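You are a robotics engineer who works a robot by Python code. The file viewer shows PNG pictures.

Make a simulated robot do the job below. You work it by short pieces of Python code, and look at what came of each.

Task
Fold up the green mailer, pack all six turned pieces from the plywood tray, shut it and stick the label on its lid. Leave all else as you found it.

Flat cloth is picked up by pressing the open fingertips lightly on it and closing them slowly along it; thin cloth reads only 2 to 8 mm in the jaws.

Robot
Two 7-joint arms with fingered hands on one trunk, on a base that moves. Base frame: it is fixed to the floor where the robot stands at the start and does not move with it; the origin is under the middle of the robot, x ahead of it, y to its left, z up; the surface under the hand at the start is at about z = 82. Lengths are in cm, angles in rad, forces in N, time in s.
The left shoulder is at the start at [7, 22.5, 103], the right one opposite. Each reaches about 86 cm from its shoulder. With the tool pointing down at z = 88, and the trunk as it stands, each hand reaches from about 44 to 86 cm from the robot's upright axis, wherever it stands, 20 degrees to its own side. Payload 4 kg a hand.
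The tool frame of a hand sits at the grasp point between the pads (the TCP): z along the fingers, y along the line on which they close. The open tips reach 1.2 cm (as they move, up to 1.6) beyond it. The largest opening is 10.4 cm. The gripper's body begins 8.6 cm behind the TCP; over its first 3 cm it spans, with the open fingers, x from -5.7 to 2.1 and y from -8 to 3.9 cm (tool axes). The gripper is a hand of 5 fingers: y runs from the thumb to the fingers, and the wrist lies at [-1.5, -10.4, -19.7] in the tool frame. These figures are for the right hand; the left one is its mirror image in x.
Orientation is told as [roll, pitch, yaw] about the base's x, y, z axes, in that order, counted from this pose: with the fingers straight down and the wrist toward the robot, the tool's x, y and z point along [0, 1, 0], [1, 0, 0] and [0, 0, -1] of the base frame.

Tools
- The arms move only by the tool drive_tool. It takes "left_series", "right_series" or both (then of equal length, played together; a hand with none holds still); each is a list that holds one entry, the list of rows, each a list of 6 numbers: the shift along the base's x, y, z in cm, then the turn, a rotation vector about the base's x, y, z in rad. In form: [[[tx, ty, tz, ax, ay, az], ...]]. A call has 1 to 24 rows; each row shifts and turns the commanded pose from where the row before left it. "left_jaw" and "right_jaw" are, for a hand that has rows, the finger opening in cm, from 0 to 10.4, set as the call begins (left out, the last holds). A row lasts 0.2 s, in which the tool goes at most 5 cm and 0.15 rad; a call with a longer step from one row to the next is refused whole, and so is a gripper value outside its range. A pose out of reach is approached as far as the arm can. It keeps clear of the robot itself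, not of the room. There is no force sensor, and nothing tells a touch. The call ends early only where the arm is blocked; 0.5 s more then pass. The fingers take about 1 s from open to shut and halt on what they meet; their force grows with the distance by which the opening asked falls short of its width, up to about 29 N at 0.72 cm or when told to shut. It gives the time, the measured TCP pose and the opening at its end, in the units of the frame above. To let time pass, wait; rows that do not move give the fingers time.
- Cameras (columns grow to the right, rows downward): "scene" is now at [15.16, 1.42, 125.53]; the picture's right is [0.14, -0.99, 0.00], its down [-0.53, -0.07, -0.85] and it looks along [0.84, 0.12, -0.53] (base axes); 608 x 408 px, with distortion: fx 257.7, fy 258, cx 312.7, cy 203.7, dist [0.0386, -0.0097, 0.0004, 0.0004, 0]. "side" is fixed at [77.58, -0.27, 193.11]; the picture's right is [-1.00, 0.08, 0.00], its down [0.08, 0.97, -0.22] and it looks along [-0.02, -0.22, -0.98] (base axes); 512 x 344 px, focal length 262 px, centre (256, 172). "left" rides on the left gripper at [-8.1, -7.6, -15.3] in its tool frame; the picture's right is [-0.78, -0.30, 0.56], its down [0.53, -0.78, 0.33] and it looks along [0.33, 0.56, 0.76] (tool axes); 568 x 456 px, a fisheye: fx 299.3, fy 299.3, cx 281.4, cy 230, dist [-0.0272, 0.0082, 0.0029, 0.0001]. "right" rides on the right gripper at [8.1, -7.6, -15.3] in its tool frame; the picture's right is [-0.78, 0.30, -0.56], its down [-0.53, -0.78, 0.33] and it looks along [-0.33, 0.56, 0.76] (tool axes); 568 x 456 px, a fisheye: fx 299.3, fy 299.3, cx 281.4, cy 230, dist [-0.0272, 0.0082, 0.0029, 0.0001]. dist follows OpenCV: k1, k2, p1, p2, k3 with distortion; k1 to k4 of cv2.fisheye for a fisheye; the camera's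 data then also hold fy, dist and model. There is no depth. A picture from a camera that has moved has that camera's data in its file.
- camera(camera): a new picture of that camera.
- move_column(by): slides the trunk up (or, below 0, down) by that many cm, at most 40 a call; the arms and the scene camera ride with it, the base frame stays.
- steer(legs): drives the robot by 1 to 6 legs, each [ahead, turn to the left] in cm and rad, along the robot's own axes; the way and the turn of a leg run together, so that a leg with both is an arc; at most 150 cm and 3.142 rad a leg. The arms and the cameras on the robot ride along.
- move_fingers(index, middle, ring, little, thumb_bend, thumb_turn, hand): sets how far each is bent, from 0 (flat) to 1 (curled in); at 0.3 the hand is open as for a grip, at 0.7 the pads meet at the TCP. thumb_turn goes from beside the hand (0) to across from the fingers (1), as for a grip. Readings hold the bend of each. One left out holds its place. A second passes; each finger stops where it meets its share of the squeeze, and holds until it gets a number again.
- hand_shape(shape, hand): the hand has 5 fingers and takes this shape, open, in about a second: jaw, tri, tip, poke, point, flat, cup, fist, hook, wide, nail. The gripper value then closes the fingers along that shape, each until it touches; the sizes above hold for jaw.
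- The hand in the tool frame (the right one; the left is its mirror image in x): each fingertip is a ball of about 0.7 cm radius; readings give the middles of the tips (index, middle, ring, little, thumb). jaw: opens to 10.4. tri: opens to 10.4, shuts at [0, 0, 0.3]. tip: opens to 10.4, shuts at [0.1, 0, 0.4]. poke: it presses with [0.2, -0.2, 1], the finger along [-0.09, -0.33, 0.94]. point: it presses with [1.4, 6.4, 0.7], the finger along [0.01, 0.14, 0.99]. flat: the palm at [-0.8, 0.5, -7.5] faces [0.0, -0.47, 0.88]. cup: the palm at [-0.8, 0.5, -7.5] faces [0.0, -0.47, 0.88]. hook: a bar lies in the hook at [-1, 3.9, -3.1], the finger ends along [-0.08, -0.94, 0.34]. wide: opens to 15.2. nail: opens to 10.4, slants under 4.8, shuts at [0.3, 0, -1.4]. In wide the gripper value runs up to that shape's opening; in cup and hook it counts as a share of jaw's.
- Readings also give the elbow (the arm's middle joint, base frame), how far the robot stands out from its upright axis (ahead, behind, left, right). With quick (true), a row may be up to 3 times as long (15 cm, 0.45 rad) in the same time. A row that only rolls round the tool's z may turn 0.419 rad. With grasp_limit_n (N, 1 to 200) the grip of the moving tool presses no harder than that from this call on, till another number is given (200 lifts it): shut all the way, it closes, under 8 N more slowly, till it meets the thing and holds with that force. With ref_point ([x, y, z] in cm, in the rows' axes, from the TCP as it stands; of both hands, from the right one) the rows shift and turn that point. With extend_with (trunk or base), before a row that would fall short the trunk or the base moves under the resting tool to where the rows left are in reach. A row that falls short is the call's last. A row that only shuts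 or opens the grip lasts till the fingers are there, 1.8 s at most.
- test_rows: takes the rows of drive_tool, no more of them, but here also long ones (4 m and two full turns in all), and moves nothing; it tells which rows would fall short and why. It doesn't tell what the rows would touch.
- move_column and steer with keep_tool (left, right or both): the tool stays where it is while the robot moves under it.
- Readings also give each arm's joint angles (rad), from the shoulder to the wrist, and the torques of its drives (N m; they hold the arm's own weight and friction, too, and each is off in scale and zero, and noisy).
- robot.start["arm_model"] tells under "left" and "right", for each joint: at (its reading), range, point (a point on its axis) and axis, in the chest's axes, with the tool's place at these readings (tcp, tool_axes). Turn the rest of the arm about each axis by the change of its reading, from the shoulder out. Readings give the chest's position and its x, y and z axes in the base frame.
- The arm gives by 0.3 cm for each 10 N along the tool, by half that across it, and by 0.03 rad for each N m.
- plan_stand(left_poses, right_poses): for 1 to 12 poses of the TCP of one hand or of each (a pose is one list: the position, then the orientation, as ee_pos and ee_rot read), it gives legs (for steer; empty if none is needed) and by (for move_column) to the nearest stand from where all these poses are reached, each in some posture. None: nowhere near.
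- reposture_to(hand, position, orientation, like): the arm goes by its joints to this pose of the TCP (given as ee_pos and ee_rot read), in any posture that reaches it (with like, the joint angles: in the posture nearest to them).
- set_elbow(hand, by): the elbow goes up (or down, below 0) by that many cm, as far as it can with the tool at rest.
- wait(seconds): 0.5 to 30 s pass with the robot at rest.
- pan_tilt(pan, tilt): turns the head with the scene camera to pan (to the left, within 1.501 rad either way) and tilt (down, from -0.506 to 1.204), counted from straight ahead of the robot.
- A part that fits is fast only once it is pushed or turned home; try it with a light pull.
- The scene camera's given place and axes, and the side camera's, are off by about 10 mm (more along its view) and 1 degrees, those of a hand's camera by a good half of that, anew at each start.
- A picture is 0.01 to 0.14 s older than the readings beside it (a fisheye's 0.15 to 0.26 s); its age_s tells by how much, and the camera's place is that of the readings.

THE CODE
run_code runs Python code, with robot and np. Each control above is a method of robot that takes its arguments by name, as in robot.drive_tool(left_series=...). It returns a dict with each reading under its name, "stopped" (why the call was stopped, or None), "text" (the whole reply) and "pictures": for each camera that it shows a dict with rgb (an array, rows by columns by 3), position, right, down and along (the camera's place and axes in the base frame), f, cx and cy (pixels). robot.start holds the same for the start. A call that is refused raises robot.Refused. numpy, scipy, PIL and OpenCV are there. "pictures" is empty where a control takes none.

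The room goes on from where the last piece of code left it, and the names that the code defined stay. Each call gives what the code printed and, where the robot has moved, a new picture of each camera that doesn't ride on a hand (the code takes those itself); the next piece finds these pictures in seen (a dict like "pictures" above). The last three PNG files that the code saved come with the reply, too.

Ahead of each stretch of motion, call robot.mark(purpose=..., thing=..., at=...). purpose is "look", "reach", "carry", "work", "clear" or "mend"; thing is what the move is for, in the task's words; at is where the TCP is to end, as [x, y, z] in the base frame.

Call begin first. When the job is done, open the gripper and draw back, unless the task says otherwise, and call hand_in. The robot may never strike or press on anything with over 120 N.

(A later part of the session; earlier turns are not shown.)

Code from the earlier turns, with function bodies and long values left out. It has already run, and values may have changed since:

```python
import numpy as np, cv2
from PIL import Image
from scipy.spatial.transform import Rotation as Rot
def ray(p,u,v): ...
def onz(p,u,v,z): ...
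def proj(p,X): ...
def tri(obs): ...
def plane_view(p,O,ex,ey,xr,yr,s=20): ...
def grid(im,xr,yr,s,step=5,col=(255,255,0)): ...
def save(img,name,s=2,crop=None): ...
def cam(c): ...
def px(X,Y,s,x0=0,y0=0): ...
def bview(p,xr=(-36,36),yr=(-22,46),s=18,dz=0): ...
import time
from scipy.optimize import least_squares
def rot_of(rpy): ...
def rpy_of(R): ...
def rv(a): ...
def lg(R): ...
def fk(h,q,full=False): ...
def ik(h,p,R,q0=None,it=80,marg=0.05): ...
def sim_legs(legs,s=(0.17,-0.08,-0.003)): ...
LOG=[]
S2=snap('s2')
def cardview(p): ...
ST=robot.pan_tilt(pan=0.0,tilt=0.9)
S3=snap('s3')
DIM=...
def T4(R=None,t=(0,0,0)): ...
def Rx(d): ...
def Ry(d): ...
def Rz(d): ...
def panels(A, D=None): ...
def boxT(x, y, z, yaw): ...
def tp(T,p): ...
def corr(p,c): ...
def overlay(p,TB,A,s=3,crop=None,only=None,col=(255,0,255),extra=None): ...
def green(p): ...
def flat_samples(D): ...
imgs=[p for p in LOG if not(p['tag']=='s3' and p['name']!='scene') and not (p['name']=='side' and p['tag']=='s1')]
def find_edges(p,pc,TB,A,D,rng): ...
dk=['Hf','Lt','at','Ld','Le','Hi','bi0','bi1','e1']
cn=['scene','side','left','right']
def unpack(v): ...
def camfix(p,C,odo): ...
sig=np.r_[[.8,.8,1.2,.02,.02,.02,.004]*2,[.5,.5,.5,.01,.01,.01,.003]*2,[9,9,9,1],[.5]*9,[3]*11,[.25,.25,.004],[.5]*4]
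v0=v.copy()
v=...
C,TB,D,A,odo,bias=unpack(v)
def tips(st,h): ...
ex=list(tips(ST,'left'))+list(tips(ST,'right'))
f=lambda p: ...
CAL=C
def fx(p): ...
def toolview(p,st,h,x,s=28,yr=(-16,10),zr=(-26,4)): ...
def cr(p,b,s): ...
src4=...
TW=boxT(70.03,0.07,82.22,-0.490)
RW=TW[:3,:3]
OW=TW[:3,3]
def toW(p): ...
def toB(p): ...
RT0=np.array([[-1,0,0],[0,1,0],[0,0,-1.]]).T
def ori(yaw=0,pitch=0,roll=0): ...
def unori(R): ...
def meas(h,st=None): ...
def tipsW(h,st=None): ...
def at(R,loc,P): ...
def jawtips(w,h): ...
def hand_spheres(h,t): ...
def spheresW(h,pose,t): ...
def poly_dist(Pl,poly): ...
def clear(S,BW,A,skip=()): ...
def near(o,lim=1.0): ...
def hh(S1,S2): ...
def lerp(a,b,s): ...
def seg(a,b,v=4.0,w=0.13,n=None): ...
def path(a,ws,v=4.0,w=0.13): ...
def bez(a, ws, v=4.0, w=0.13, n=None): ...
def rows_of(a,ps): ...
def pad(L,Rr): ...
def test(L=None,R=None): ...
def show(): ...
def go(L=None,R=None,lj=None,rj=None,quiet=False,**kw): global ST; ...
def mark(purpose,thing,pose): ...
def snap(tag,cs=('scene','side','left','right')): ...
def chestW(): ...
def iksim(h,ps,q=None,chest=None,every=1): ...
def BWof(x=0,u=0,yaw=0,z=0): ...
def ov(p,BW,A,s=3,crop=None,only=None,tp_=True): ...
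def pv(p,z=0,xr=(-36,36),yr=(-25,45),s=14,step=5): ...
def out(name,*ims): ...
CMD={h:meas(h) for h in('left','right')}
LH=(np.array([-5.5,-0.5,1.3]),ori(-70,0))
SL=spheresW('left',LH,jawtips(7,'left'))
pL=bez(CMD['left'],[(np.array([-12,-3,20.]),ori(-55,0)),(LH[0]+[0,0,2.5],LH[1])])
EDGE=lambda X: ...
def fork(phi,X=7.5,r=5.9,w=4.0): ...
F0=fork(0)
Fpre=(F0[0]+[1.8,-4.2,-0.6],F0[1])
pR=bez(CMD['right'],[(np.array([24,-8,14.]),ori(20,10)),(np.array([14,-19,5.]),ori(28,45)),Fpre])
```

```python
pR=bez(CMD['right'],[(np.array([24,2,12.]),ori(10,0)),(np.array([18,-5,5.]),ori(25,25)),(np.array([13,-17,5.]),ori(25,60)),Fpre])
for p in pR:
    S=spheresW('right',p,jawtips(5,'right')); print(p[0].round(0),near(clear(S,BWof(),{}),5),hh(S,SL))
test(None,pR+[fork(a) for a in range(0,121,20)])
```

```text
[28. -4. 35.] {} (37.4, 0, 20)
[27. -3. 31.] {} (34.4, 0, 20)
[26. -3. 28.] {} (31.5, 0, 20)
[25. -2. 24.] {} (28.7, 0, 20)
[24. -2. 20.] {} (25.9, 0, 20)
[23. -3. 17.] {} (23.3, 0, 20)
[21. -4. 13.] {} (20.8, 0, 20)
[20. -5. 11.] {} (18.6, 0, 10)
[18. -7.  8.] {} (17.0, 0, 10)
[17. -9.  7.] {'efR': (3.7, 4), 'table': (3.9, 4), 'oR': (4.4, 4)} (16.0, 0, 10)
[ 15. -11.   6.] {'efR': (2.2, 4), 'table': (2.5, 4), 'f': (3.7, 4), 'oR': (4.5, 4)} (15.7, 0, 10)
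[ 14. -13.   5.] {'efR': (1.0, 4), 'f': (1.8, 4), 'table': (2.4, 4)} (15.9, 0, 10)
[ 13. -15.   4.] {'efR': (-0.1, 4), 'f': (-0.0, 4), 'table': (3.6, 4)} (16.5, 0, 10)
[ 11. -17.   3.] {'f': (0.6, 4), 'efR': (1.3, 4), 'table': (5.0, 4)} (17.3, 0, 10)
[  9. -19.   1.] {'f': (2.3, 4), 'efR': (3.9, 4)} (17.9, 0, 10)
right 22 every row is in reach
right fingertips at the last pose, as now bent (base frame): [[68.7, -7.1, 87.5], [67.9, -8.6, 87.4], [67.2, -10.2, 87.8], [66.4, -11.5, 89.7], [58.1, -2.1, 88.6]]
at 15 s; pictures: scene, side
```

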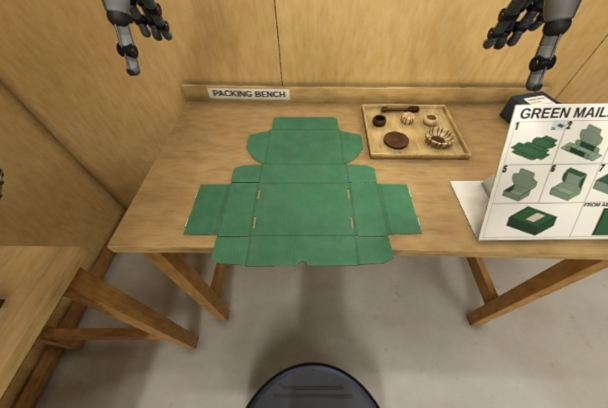

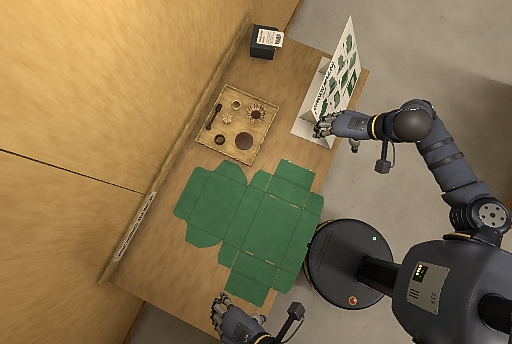

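```python
Fpre=(F0[0]+[2.0,-4.6,-0.6],F0[1])
pR=bez(CMD['right'],[(np.array([24,2,12.]),ori(10,0)),(np.array([19,-5,6.]),ori(25,25)),(np.array([13,-19,8.]),ori(25,62)),Fpre])
cl=[min(v[0] for v in clear(spheresW('right',p,jawtips(4,'right')),BWof(),{}).values()) for p in pR]; print(np.round(cl,1))
t=robot.test_rows(right_series=[rows_of(CMD['right'],pR)]); print(t['text'][:200])
if min(cl)>1.2 and 'every row' in t['text']:
    pL=bez(CMD['left'],[(np.array([-12,-3,20.]),ori(-55,0)),(LH[0]+[0,0,2.0],LH[1])],n=len(pR))
    mark('reach','green mailer',Fpre)
    go(pL,pR,lj=7,rj=4)
    S4=snap('s4')
    out('a.png',ov(S4['left'],BWof(),{},1.6),ov(S4['right'],BWof(),{},1.6))
    out('b.png',ov(S4['scene'],BWof(),{},4,(170,100,470,340)))
    print(ST['left_fingertips'],ST['right_fingertips'])
```

```text
[13.1 11.8 11.4 11.8 12.7 13.6 11.6  8.9  6.9  5.3  4.   2.9  1.9  1.5  2.3]
every row is in reach
right fingertips at the last pose, as now bent (base frame): [[51.0, 1.1, 89.0], [51.0, -0.6, 89.0], [50.6, -2.3, 89.2], [48.6, -3.7, 89.6], [47.3, 0.7, 77.9]]
NOTE ["left joints allow a turn about the tool's z of: [2.443, -2.094]", "right joints allow a turn about the tool's z of: [3.491, -2.618]"]
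left p [-5.56 -0.36  3.16] ypr [-70.   -0.1   0. ] err [-0.06  0.14 -0.14] [-0.   0.1 -0. ] w 7.1 q [0.801, 0.546, -0.878, 1.585, 1.22, -1.187, -0.497] elb [-36. -26.  18.]
right p [  9.5  -19.1    1.25] ypr [24.9 72.1  0.1] err [ 0.08 -0.19 -0.08] [ 0.1  0.1 -0.1] w 3.91 q [-0.19, 0.668, -0.997, 1.848, -2.22, -0.934, 2.428] elb [ 44. -52.  11.]
[[-0.62, 4.23, 0.37], [1.12, 4.13, 0.38], [2.71, 4.35, -0.02], [4.32, 4.42, -1.32], [-0.09, -4.23, 0.29]] [[0.63, 2.73, 0.43], [-1.18, 2.7, 0.48], [-2.65, 2.74, -0.03], [-4.28, 3.02, -1.23], [-0.07, -2.79, 0.4]]
at 18 s; pictures: scene, side, a.png, b.png
```

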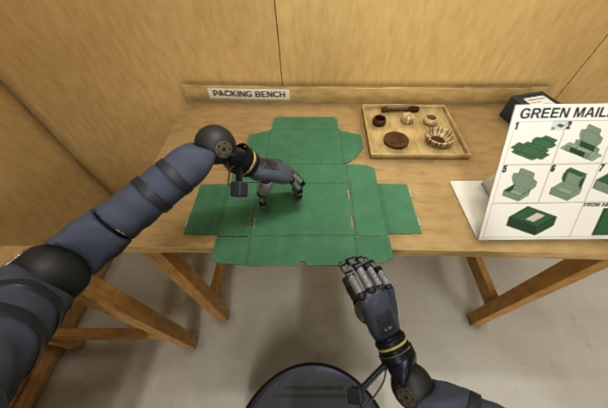

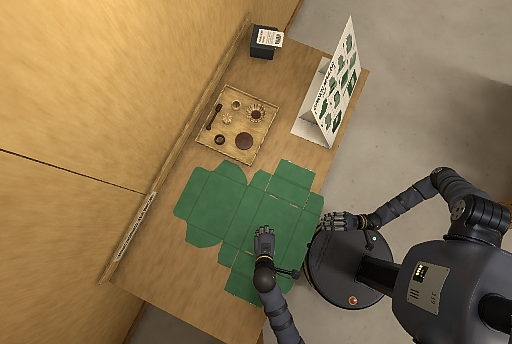

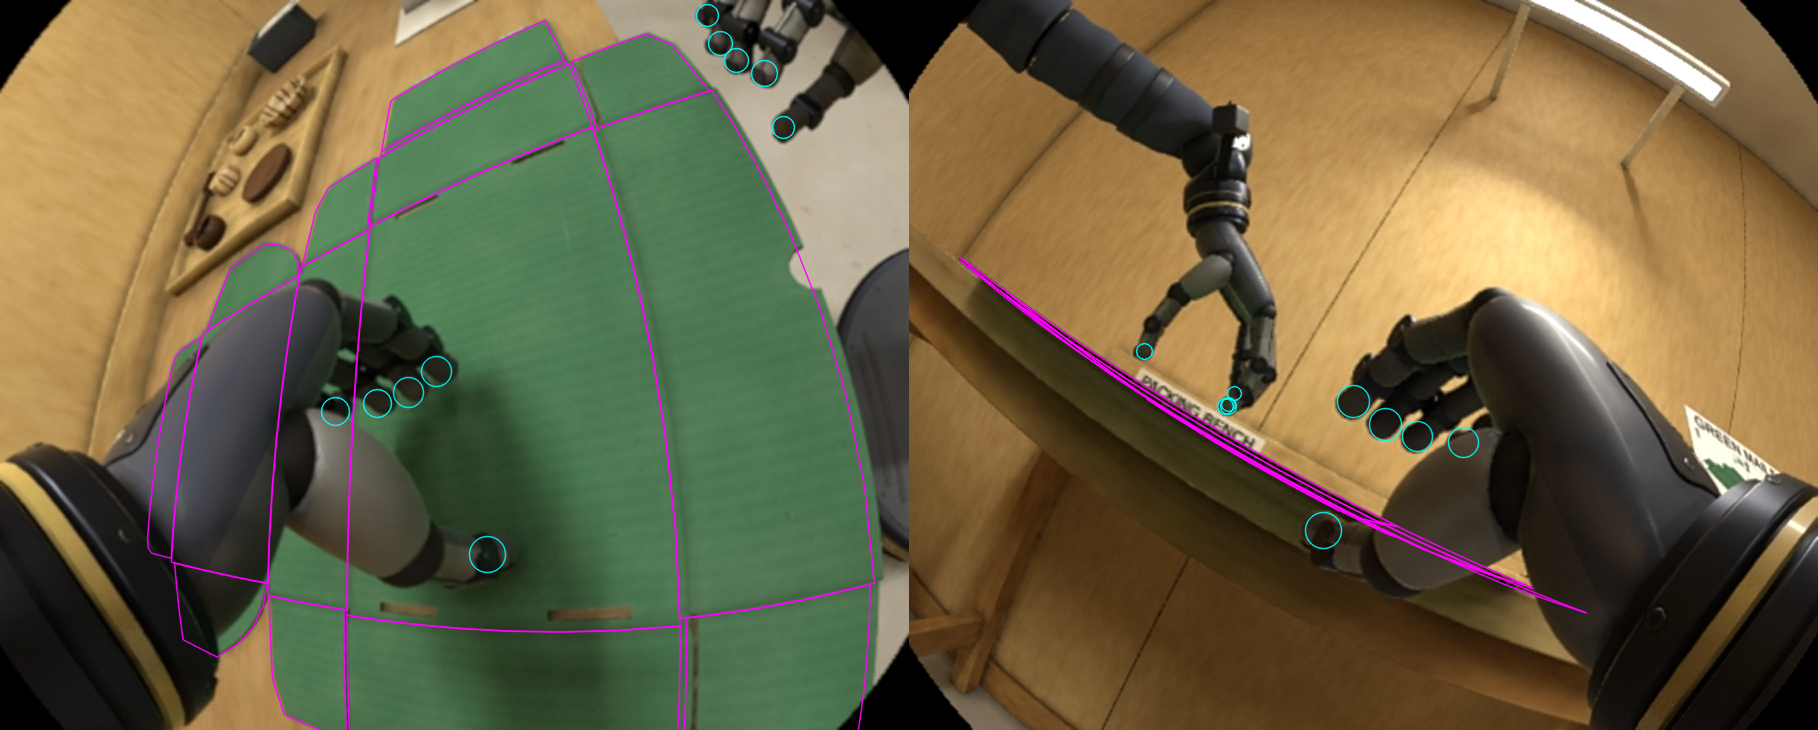

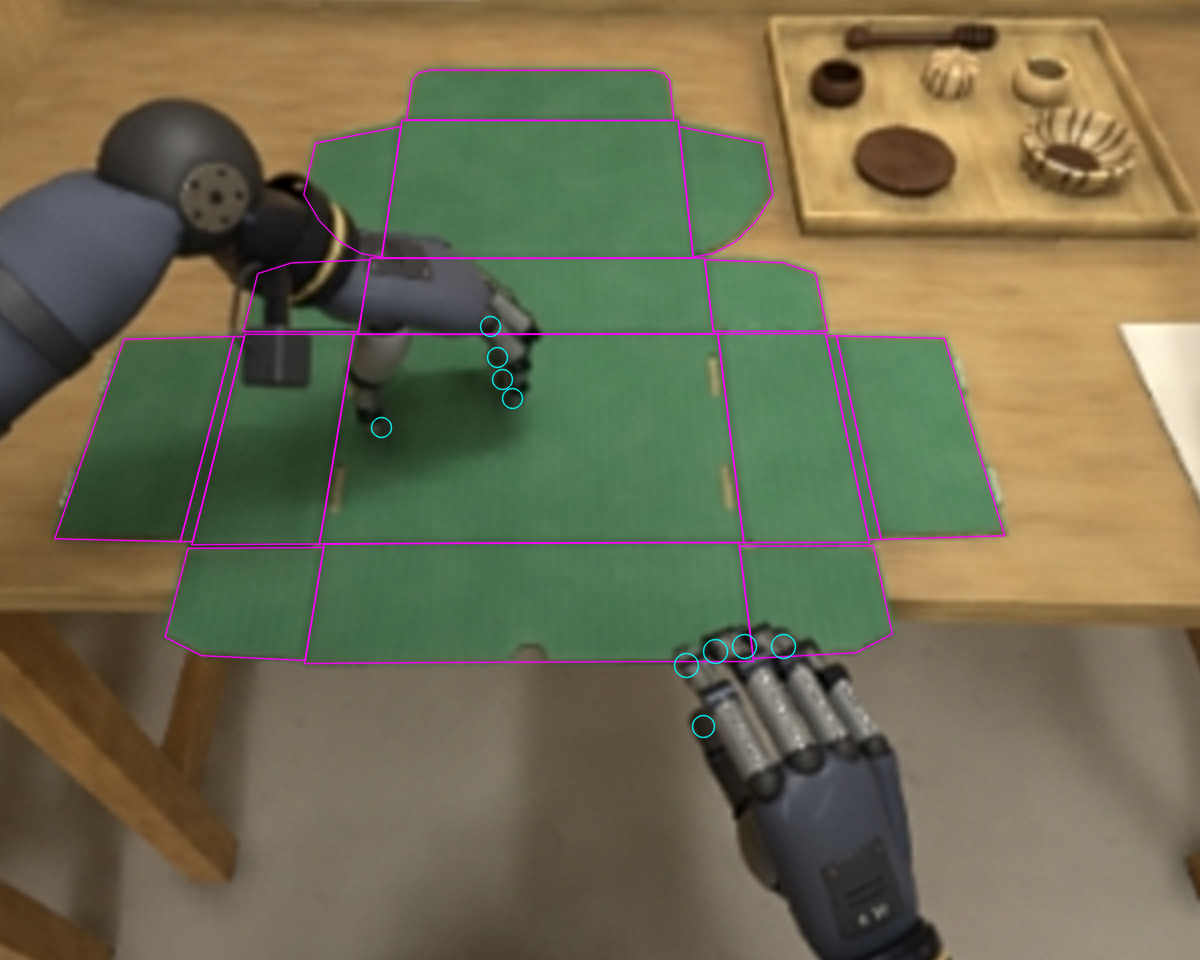

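```python
def fv(p,u,xr,zr,s=40,step=1): return grid(plane_view(fx(p),toB([0,u,0]),RW[:,0],RW[:,2],xr,zr,s),xr,zr,s,step)
out('a.png',fv(S4['right'],-16.35,(-14,8),(-4,4),70))
out('b.png',toolview(S4['right'],ST,'left',-0.5,36,(-12,8),(-20,4)),pv(S4['left'],0,(-16,16),(-19,12),28,2))
# refit with the new views
imgs2=imgs+[S4['left'],S4['scene'],S4['side']]
v[32:41]=0; v0[32:41]=0; sig[41:52]=0.2
for it,rng in enumerate([4,3,2.5]):
    C,TB,D,A,odo,bias=unpack(v)
    E=[find_edges(p,camfix(p,C,odo),TB,A,D,rng*(1.5 if p is S4['left'] else 1)) for p in imgs2]
    def res(v):
        C,TB,D,A,odo,bias=unpack(v); Pn=panels(A,D); X=np.array([tp(TB@Pn[n][0],pt) for n,pt,nr in flat_samples(D)]); r=[]
        for p,e in zip(imgs2,E):
            if not e: continue
            k=[x[0] for x in e]; uv=proj(camfix(p,C,odo),X[k]); r.append((((uv-np.array([x[1] for x in e]))*np.array([x[2] for x in e])).sum(1)+bias[cn.index(p['name'])])/0.6)
        return np.r_[np.concatenate(r),(v-v0)/sig]
    so=least_squares(res,v,loss='soft_l1',x_scale=sig); v=so.x
    print(it,[len(e) for e in E],(np.std(so.fun[:-59])*0.6).round(2))
C2,TB2,D2,A2,odo,bias=unpack(v); print(C2,v[28:32],{k:round(float(D2[k]),2) for k in dk},toW(v[28:31]))
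print('sd',np.sqrt(np.diag(np.linalg.inv(so.jac.T@so.jac)))[28:32])
```

```text
0 [42, 86, 43, 85, 45, 71, 91, 36, 80, 54, 57, 79, 43, 71, 70] 0.22
1 [42, 86, 42, 83, 46, 70, 91, 37, 80, 54, 57, 78, 42, 70, 70] 0.22
2 [43, 87, 42, 83, 46, 72, 91, 37, 81, 57, 57, 79, 43, 73, 70] 0.22
{'scene': array([-0.585,  0.856,  2.084, -0.018, -0.002, -0.01 , -0.002]), 'side': array([ 0.676,  0.462,  1.343, -0.01 ,  0.003, -0.012,  0.001]), 'left': array([ 0.007,  0.107, -0.314, -0.014, -0.006, -0.006, -0.001]), 'right': array([ 0.163, -0.525,  0.175, -0.006,  0.001, -0.01 ,  0.   ])} [70.006  0.301 82.134 -0.487] {'Hf': 7.82, 'Lt': 7.3, 'at': 11.48, 'Ld': 6.94, 'Le': 8.25, 'Hi': 7.62, 'bi0': 8.38, 'bi1': 8.13, 'e1': 7.25} [-0.192 -0.129 -0.086]
sd [0.06  0.058 0.288 0.001]
at 18 s; pictures: a.png, b.png
```

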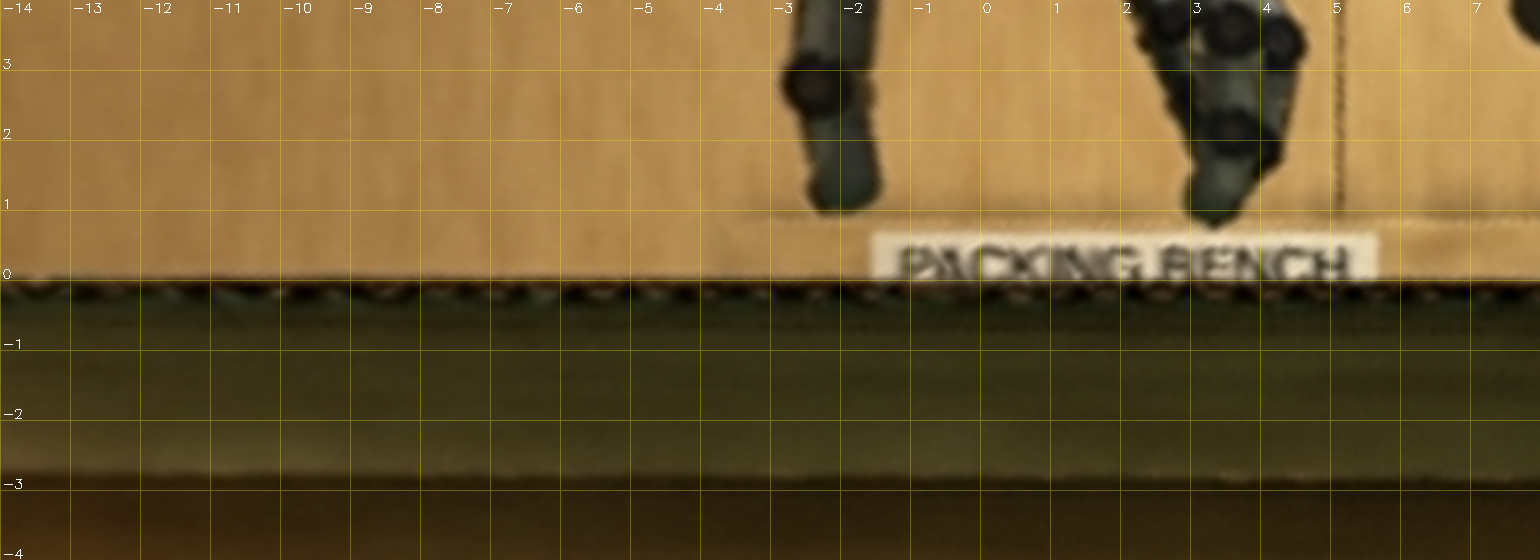

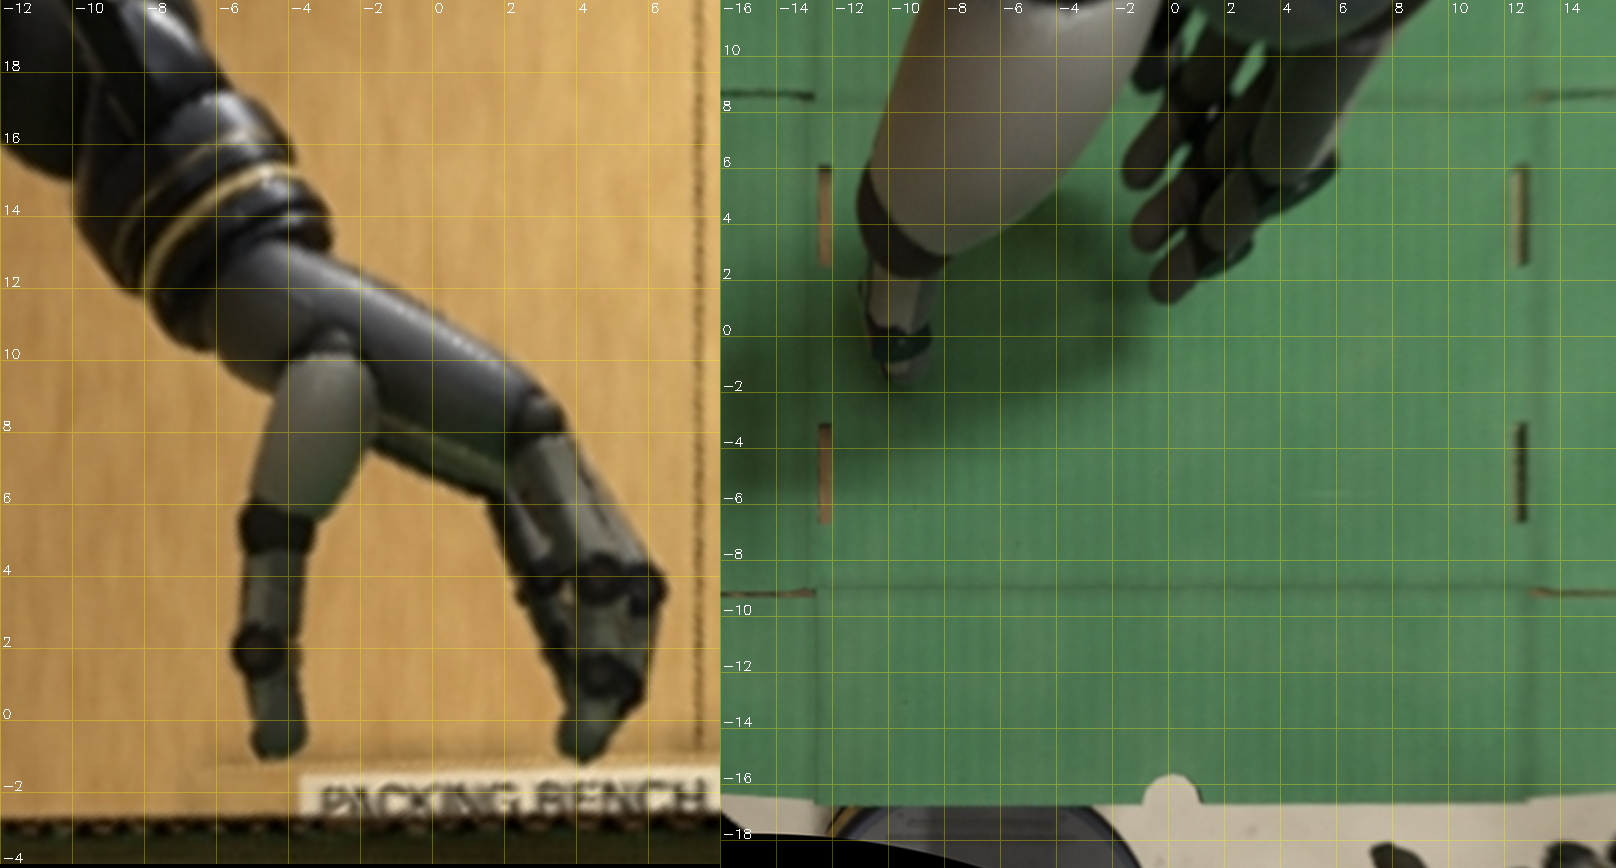

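```python
CAL=C2
s4=open('util4.py').read()
s4=s4.replace("bump=0.45*4*k*(1-k)","bump=0.08*4*k*(1-k)").replace("M=np.array([[1.0,3.1,-7.1],[-1.2,3.1,-7.3],[-3.0,2.7,-7.2],[-4.5,2.0,-7.2]]); LL=[(4.7,3.6),(4.9,3.7),(4.7,3.6),(3.9,3.0)]","M=np.array([[1.0,3.0,-8.1],[-1.2,3.2,-8.1],[-3.0,2.7,-7.8],[-4.5,2.0,-7.4]]); LL=[(4.8,4.2),(5.0,4.3),(4.9,3.9),(4.0,3.2)]").replace("B=np.array([0.2,-2.2,-9.0])","B=np.array([0.2,-2.8,-9.4])").replace("10.3**2","10.2**2").replace("-12.45-0.019*X","-11.9-0.02*X").replace("Pl[:,2]+0.12)-0.12","Pl[:,2]+0.15)-0.15").replace("S[:,2]+0.25","S[:,2]+0.3").replace("('left_','right_',","('left','right',")
open('util4.py','w').write(s4); exec(s4)
BW=BWof(-0.15,-0.2,0.17)
def fork(phi,X=7.5,r=5.9,w=4.0):
    pit=np.interp(phi,[0,30,90,120],[72,55,12,-5]); R=ori(np.interp(phi,[0,90],[25,0]),pit); c,s=np.cos(np.radians(phi)),np.sin(np.radians(phi))
    P=np.array([X,-8.8-r*c,r*s])+1.0*np.array([0,-s,-c])
    return at(R,jawtips(w,'right')[4],P)
LH=(np.array([-5.5,-0.5,0.8]),ori(-70,0))
F0=fork(0); F0=(F0[0]+[0,0,-0.4],F0[1])
mark('reach','green mailer, front wall',F0)
go(seg(CMD['left'],LH,n=4),seg(CMD['right'],F0,n=4))
print(ST['left_fingertips'],ST['left_joint torques'])
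S5=snap('s5',('left','right'))
out('a.png',ov(S5['left'],BW,{},1.6),ov(S5['right'],None,{},1.6))
test(None,[fork(a) for a in range(8,121,8)])
```

```text
left p [-5.51 -0.44  1.23] ypr [-70.    0.2   0.1] err [-0.01  0.06  0.43] [ 0.2 -0.2  0. ] w 7.04 q [0.773, 0.536, -0.885, 1.55, 1.21, -1.145, -0.534] elb [-35. -27.  18.]
right p [  7.28 -14.16   1.53] ypr [24.9 72.1  0.1] err [0.01 0.05 0.16] [ 0.   0.1 -0.1] w 3.91 q [-0.082, 0.583, -0.984, 1.785, -2.171, -0.845, 2.419] elb [ 42. -50.   9.]
[[-0.62, 4.23, 0.37], [1.05, 4.13, 0.35], [2.71, 4.35, -0.02], [4.32, 4.42, -1.32], [-0.09, -4.23, 0.29]] [11.11, 2.35, 3.7, 2.2, -0.17, 0.06, -0.02]
right 15 every row is in reach
right fingertips at the last pose, as now bent (base frame): [[65.7, -5.5, 87.3], [64.9, -7.0, 87.3], [64.2, -8.5, 87.7], [63.7, -10.0, 88.9], [60.6, -3.4, 87.9]]
at 19 s; pictures: scene, side, a.png
```

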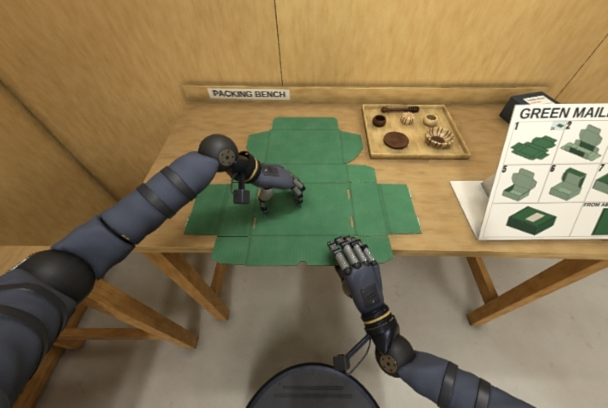

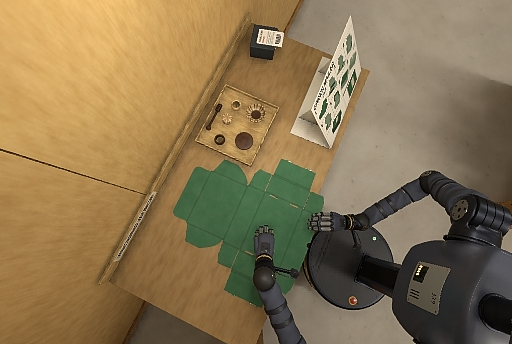

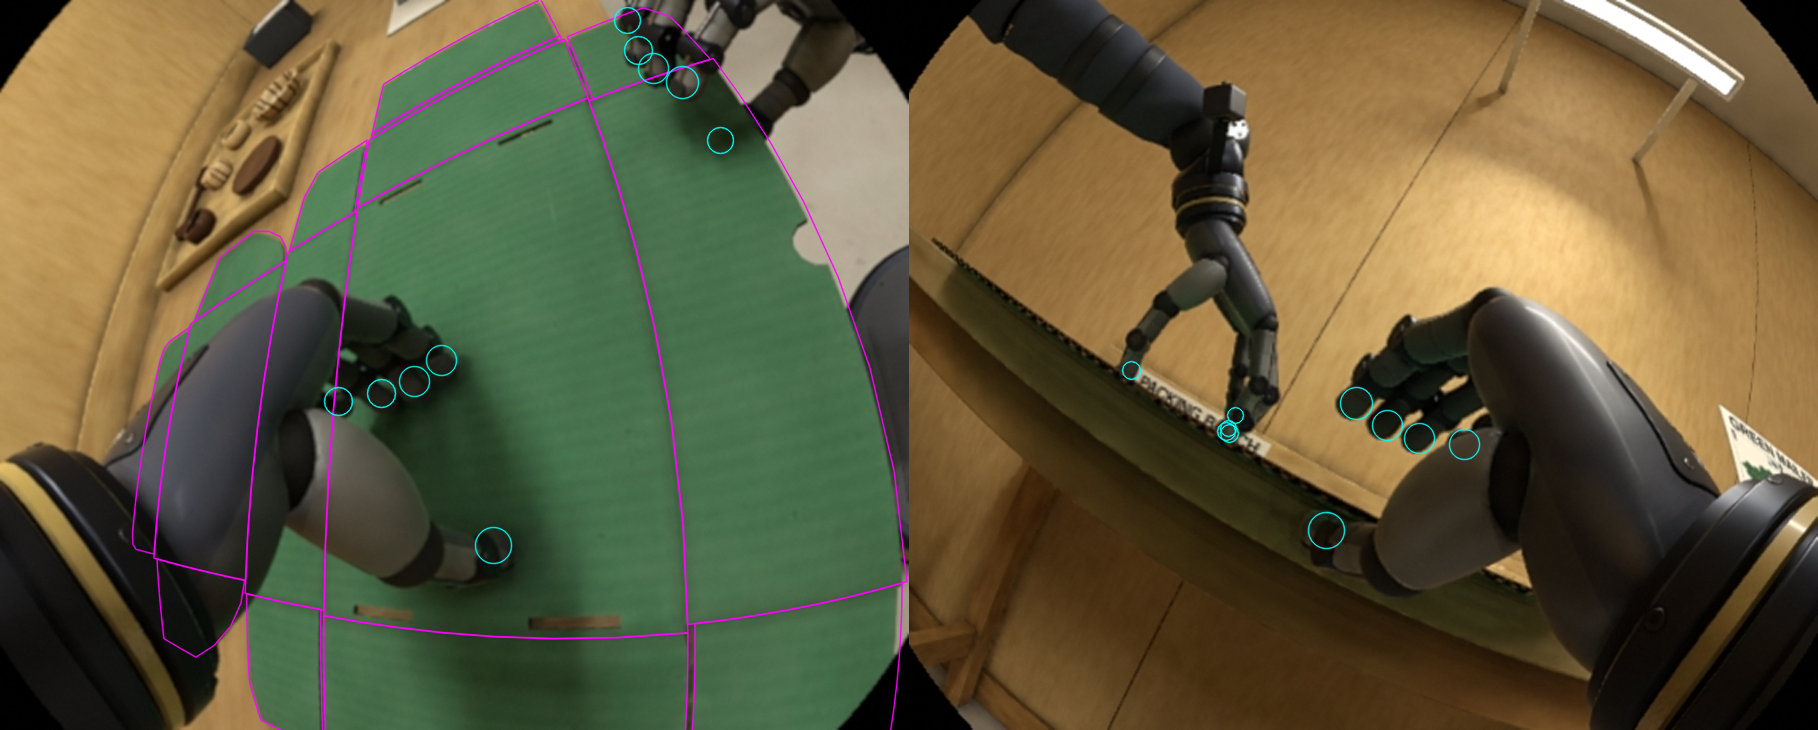

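```python
mark('work','green mailer, front wall',fork(115))
go(None,[fork(a) for a in np.linspace(8,115,15)])
print(ST['right_fingertips'])
S6=snap('s6')
out('a.png',ov(S6['left'],BW,{'f':115},1.6),ov(S6['right'],BW,{'f':115},1.6))
out('b.png',ov(S6['scene'],BW,{'f':115},4,(170,100,470,340)))
```

```text
left p [-5.29 -0.2   1.2 ] ypr [-69.8   0.5   0.4] err [0.21 0.3  0.4 ] [ 0.5 -0.3  0.2] w 7.1 q [0.771, 0.536, -0.883, 1.548, 1.206, -1.138, -0.534] elb [-35. -27.  18.]
right p [ 7.26 -4.64  6.36] ypr [ 0.5 -2.2  0.3] err [-0.24 -0.24  0.36] [-0.   0.3  0.5] w 4.03 q [0.56, 0.211, -0.764, 1.946, 0.133, -1.752, 0.791] elb [ 31. -30.  11.]
[[0.63, 2.73, 0.43], [-1.18, 2.7, 0.48], [-2.65, 2.74, -0.03], [-4.28, 3.02, -1.23], [0.08, -2.75, 0.39]]
at 23 s; pictures: scene, side, a.png, b.png
```

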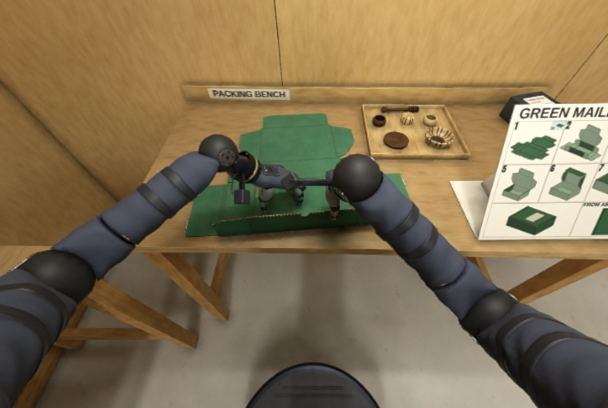

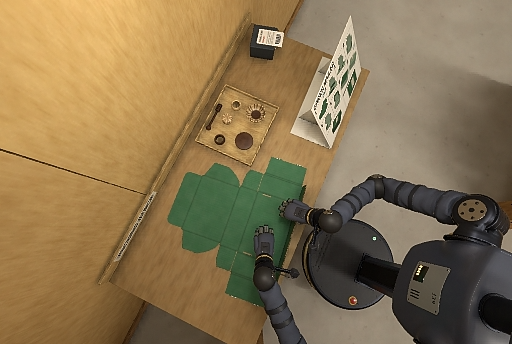

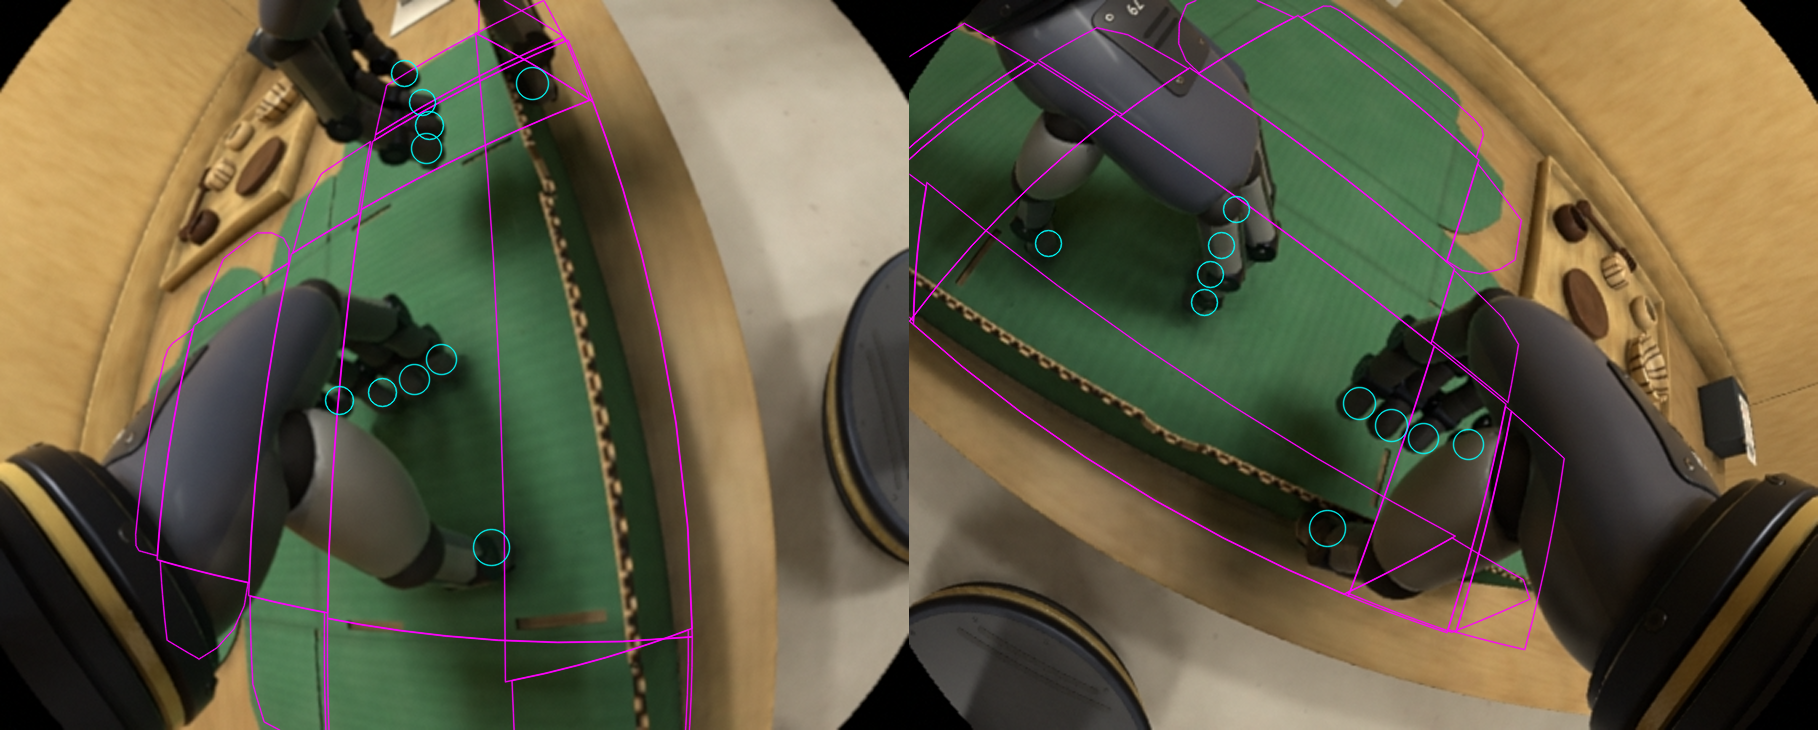

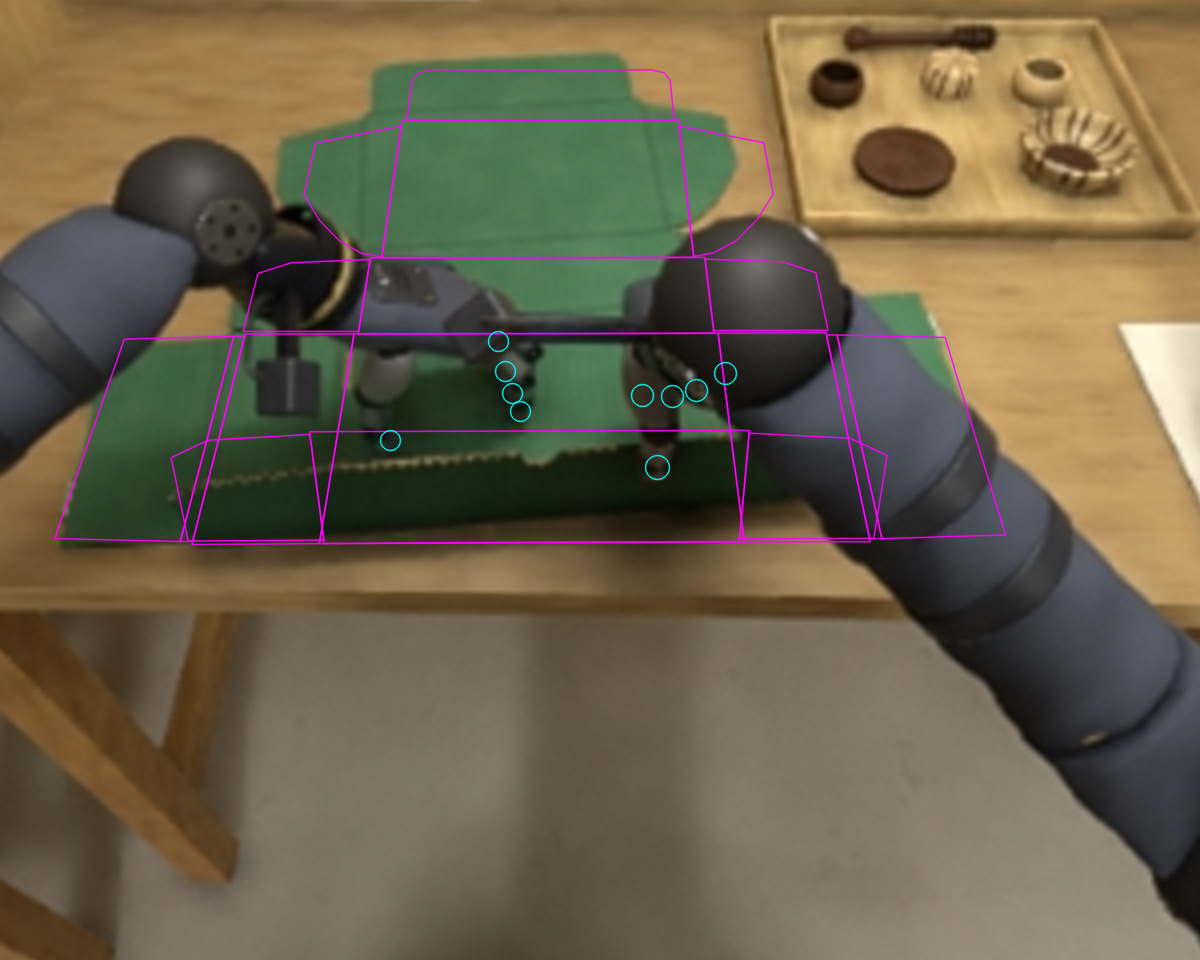

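```python
src5='''
from scipy.optimize import minimize
def masks(p):
    r=p['rgb'].astype(np.float32); m=r.mean(-1)+8; g=(r[...,1]-r[...,0])/m; gb=(r[...,1]-r[...,2])/m
    G=np.clip((g+0.0)/0.2,0,1)*(gb>0.12)*(r[...,1]>14); Wd=np.clip((-g)/0.2,0,1)*((r[...,0]-r[...,2])/m>0.35)*(m>45)
    return G,Wd
def dense(poly,k=4):
    q=np.array(poly+poly[:1],float); return np.vstack([np.linspace(q[i],q[i+1],k,endpoint=False) for i in range(len(poly))])
def silh(pc,TBx,Pn,shape):
    m=np.zeros((shape[0]*2,shape[1]*2),np.uint8)
    for n,(T,poly) in Pn.items():
        uv=(proj(pc,tp(TBx@T,dense(poly)))+.5)*2-.5
        cv2.fillPoly(m,[np.clip(np.round(uv*16),-1e5,1e5).astype(np.int32)],255,cv2.LINE_8,4)
    return cv2.resize(m,(shape[1],shape[0]),interpolation=cv2.INTER_AREA).astype(np.float32)/255
def state_T(s): return T4(Rz(s.get('yaw',0))@Rx(s.get('rx',0))@Ry(s.get('ry',0)),(s.get('x',0),s.get('u',0),s.get('z',0)))
def sfit(ps,s0,free,it=3,verbose=True):
    M=[masks(p) for p in ps]; pcs=[fx(p) for p in ps]; sc=np.array([0.4 if k in('x','u','z') else 1.0 if k in('yaw','rx','ry') else 3.0 for k in free])
    def mk(v): s=dict(s0); s.update({k:float(s0.get(k,0)+x*c) for k,x,c in zip(free,v,sc)}); return s
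    def cost(v):
        s=mk(v); Pn=panels(s); T=TW@state_T(s); c=0
        for pc,(G,Wd) in zip(pcs,M):
            m=silh(pc,T,Pn,G.shape); d=np.linalg.norm(pc['position']-T[:3,3]); c+=(((1-m)*G).sum()+(m*Wd).sum())*min(1,d/60)
        return c+0.3*(v**2).sum()
    v=np.zeros(len(free)); c0=cost(v)
    for k in range(it):
        r=minimize(cost,v,method='Nelder-Mead',options=dict(initial_simplex=np.vstack([v,v+np.eye(len(v))*(2.0/(k+1))*(-1)**k]),xatol=0.1,fatol=0.5,maxfev=60*len(v))); v=r.x
    s=mk(v)
    if verbose: print('sfit',round(c0),'->',round(r.fun),{k:round(s[k],2) for k in free})
    return s
def pfit(obs,s0,free):
    # obs: (picture, panel, point or (point,point) of that panel, pixel)
    def mk(v): s=dict(s0); s.update({k:float(x) for k,x in zip(free,v)}); return s
    def res(v):
        s=mk(v); Pn=panels(s); r=[]
        for p,n,pt,uv in obs:
            T=TW@state_T(s)@Pn[n][0]; pc=fx(p); d=ray(pc,*uv); o=pc['position']
            if np.ndim(pt)==1: X=tp(T,pt); r+=list(np.cross(X-o,d))
            else:
                a,b=tp(T,pt[0]),tp(T,pt[1]); nn=np.cross(b-a,d); r.append((a-o)@nn/np.linalg.norm(nn))
        return np.r_[r,0.002*(v-v0)]
    v0=np.array([s0.get(k,0) for k in free],float); so=least_squares(res,v0); s=mk(so.x)
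    print('pfit rms',np.sqrt(np.mean(so.fun[:-len(free)]**2)).round(2),{k:round(s[k],2) for k in free}); return s
def ovs(p,s,sc=3,crop=None,only=None): return ov(p,state_T(s),s,sc,crop,only)
def views(S,s,only=None,crop=(170,70,470,310)):
    out('a.png',ovs(S['left'],s,1.6,only=only),ovs(S['right'],s,1.6,only=only))
    out('b.png',ovs(S['scene'],s,3.6,crop,only),ovs(S['side'],s,4.3,(170,140,350,340),only))
def clr(h,ps,s,t=None,lim=0.8,skip=(),other=None,step=1):
    t=ST[h+'_fingertips'] if t is None else t
    for i,p in enumerate(ps):
        if i%step and i<len(ps)-1: continue
        ss=s[i] if isinstance(s,list) else s
        S=spheresW(h,p,t); n=near(clear(S,state_T(ss),ss,skip),lim); o=hh(S,other) if other is not None else None
        if n or (o and o[0]<3): print(' ',h,i,p[0].round(1),n,o or '')
def sph(h): return spheresW(h,meas(h),ST[h+'_fingertips'])
'''
open('util5.py','w').write(src5); exec(src5)
t0=time.time()
BS=sfit([S6[c] for c in cn],dict(x=0,u=1.2,yaw=5,f=95),['x','u','yaw'])
print(time.time()-t0)
top=((-12,-7.75,-0.15),(12,-7.75,-0.15))
BS=pfit([(S6['left'],'f',top,px(610,470,1.6)),(S6['left'],'f',top,px(570,270,1.6)),(S6['right'],'f',top,px(1020-909,350,1.6)),(S6['right'],'f',top,px(1270-909,480,1.6))],BS,['f'])
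views(S6,BS)
print(near(clear(sph('right'),state_T(BS),BS)))
```

```text
sfit 8564 -> 7120 {'x': -0.41, 'u': 1.5, 'yaw': 5.38}
7.956366539001465
pfit rms 0.08 {'f': 87.15}
{'f': (-0.3, 4)}
at 23 s; pictures: a.png, b.png
```

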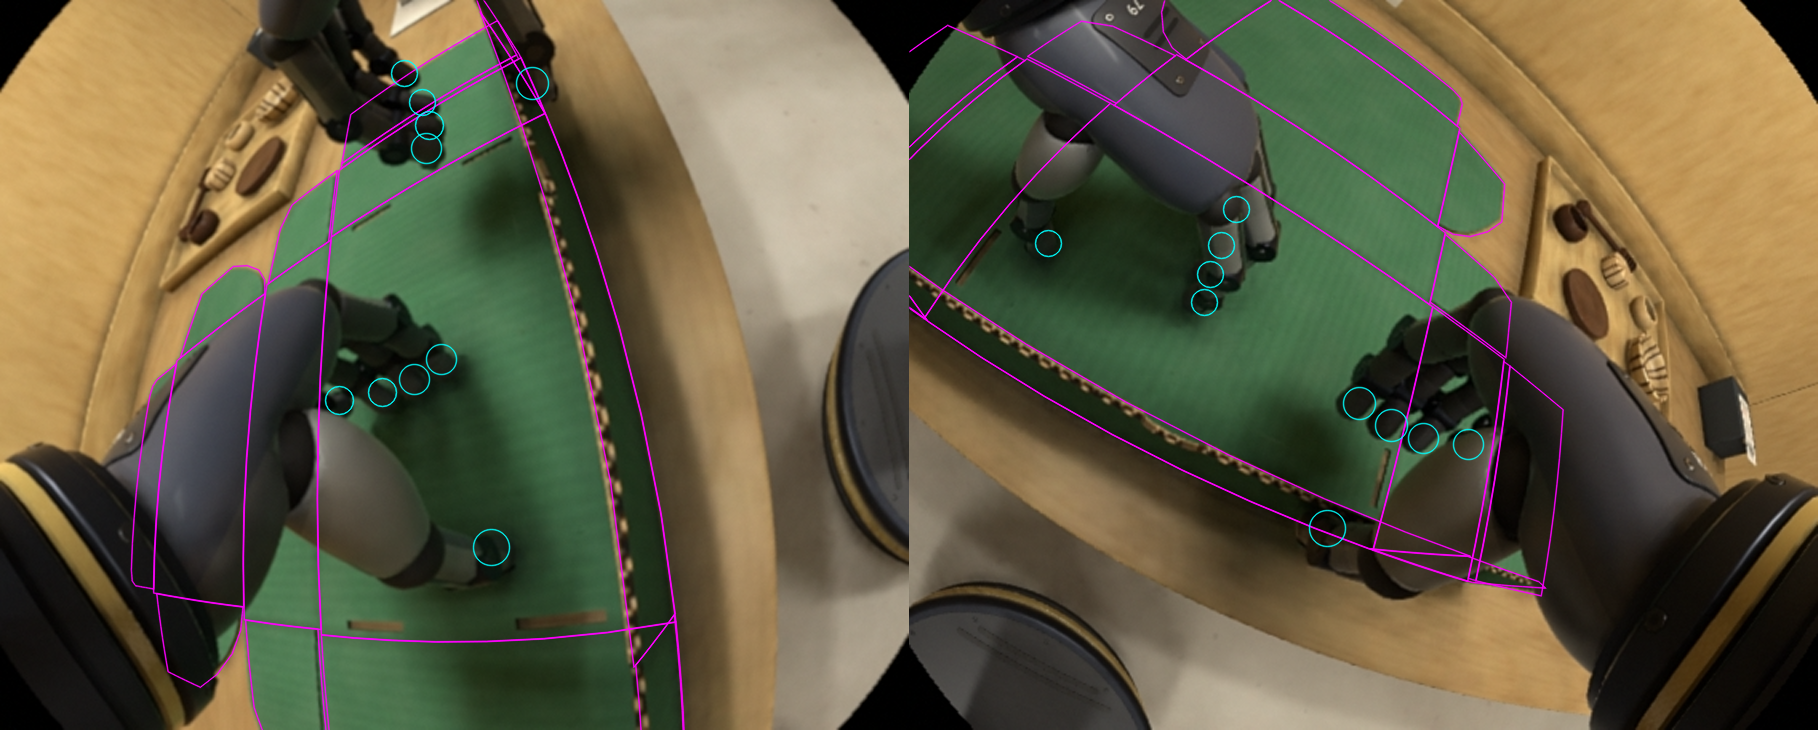

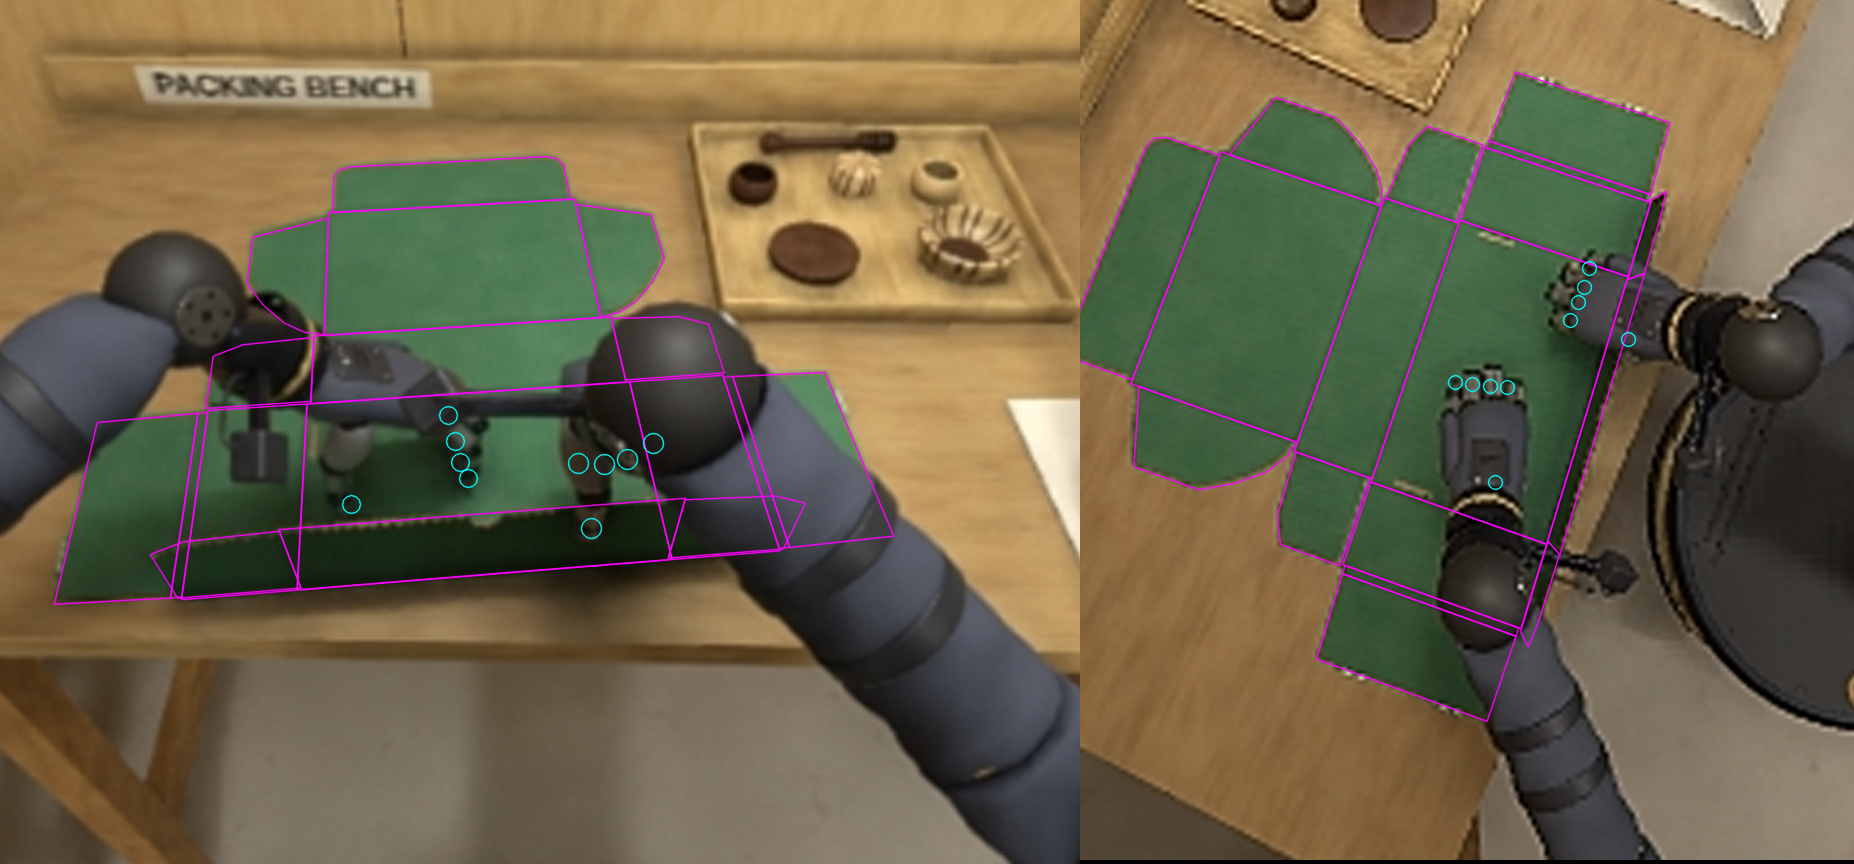

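```python
def inbox(s,pose):
    T=state_T(s); return (T[:3,:3]@pose[0]+T[:3,3],T[:3,:3]@pose[1])
def frombox(s,pose):
    T=state_T(s); return (T[:3,:3].T@(pose[0]-T[:3,3]),T[:3,:3].T@pose[1])
print(frombox(BS,(tipsW('right')[4],np.eye(3)))[0], ST['right_joint torques'],ST['left_joint torques'])
def fork(phi,X=7.5,r=5.9,w=4.0):
    pit=np.interp(phi,[0,30,60,90,120],[72,55,22,0,-10]); R=ori(0,pit); c,s=np.cos(np.radians(phi)),np.sin(np.radians(phi))
    P=np.array([X,-8.6-r*c,r*s])+1.1*np.array([0,-s,-c])
    return inbox(BS,at(R,jawtips(w,'right')[4],P))
mark('work','green mailer, front wall',fork(68))
go(None,path(CMD['right'],[fork(82),fork(75),fork(68)],v=1.0))
print(ST['right_joint torques'],ST['left_joint torques'])
S7=snap('s7')
views(S7,{**BS,'f':68},only=['f','base','efL','efR'])
```

```text
[ 6.741 -9.581  6.075] [13.35, -2.75, 3.53, 4.08, -0.89, 1.19, 0.07] [10.51, 2.23, 3.04, 2.11, 0.13, -0.72, 0.01]
left p [-5.33 -0.23  1.2 ] ypr [-69.8   0.5   0.2] err [0.17 0.27 0.4 ] [ 0.3 -0.4  0.2] w 6.8 q [0.771, 0.536, -0.883, 1.55, 1.208, -1.14, -0.534] elb [-35. -27.  18.]
right p [ 7.84 -6.98  6.27] ypr [ 5.1 16.2  0.1] err [-0.09  0.    0.11] [ 0.1  0.1 -0.3] w 3.97 q [0.382, 0.363, -0.876, 2.169, -0.154, -1.492, 0.853] elb [ 35. -36.   9.]
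[10.68, -2.07, 3.89, 5.46, -1.13, 0.8, 0.07] [10.42, 3.0, 3.34, 2.31, -0.09, -0.28, 0.05]
at 25 s; pictures: scene, side, a.png, b.png
```

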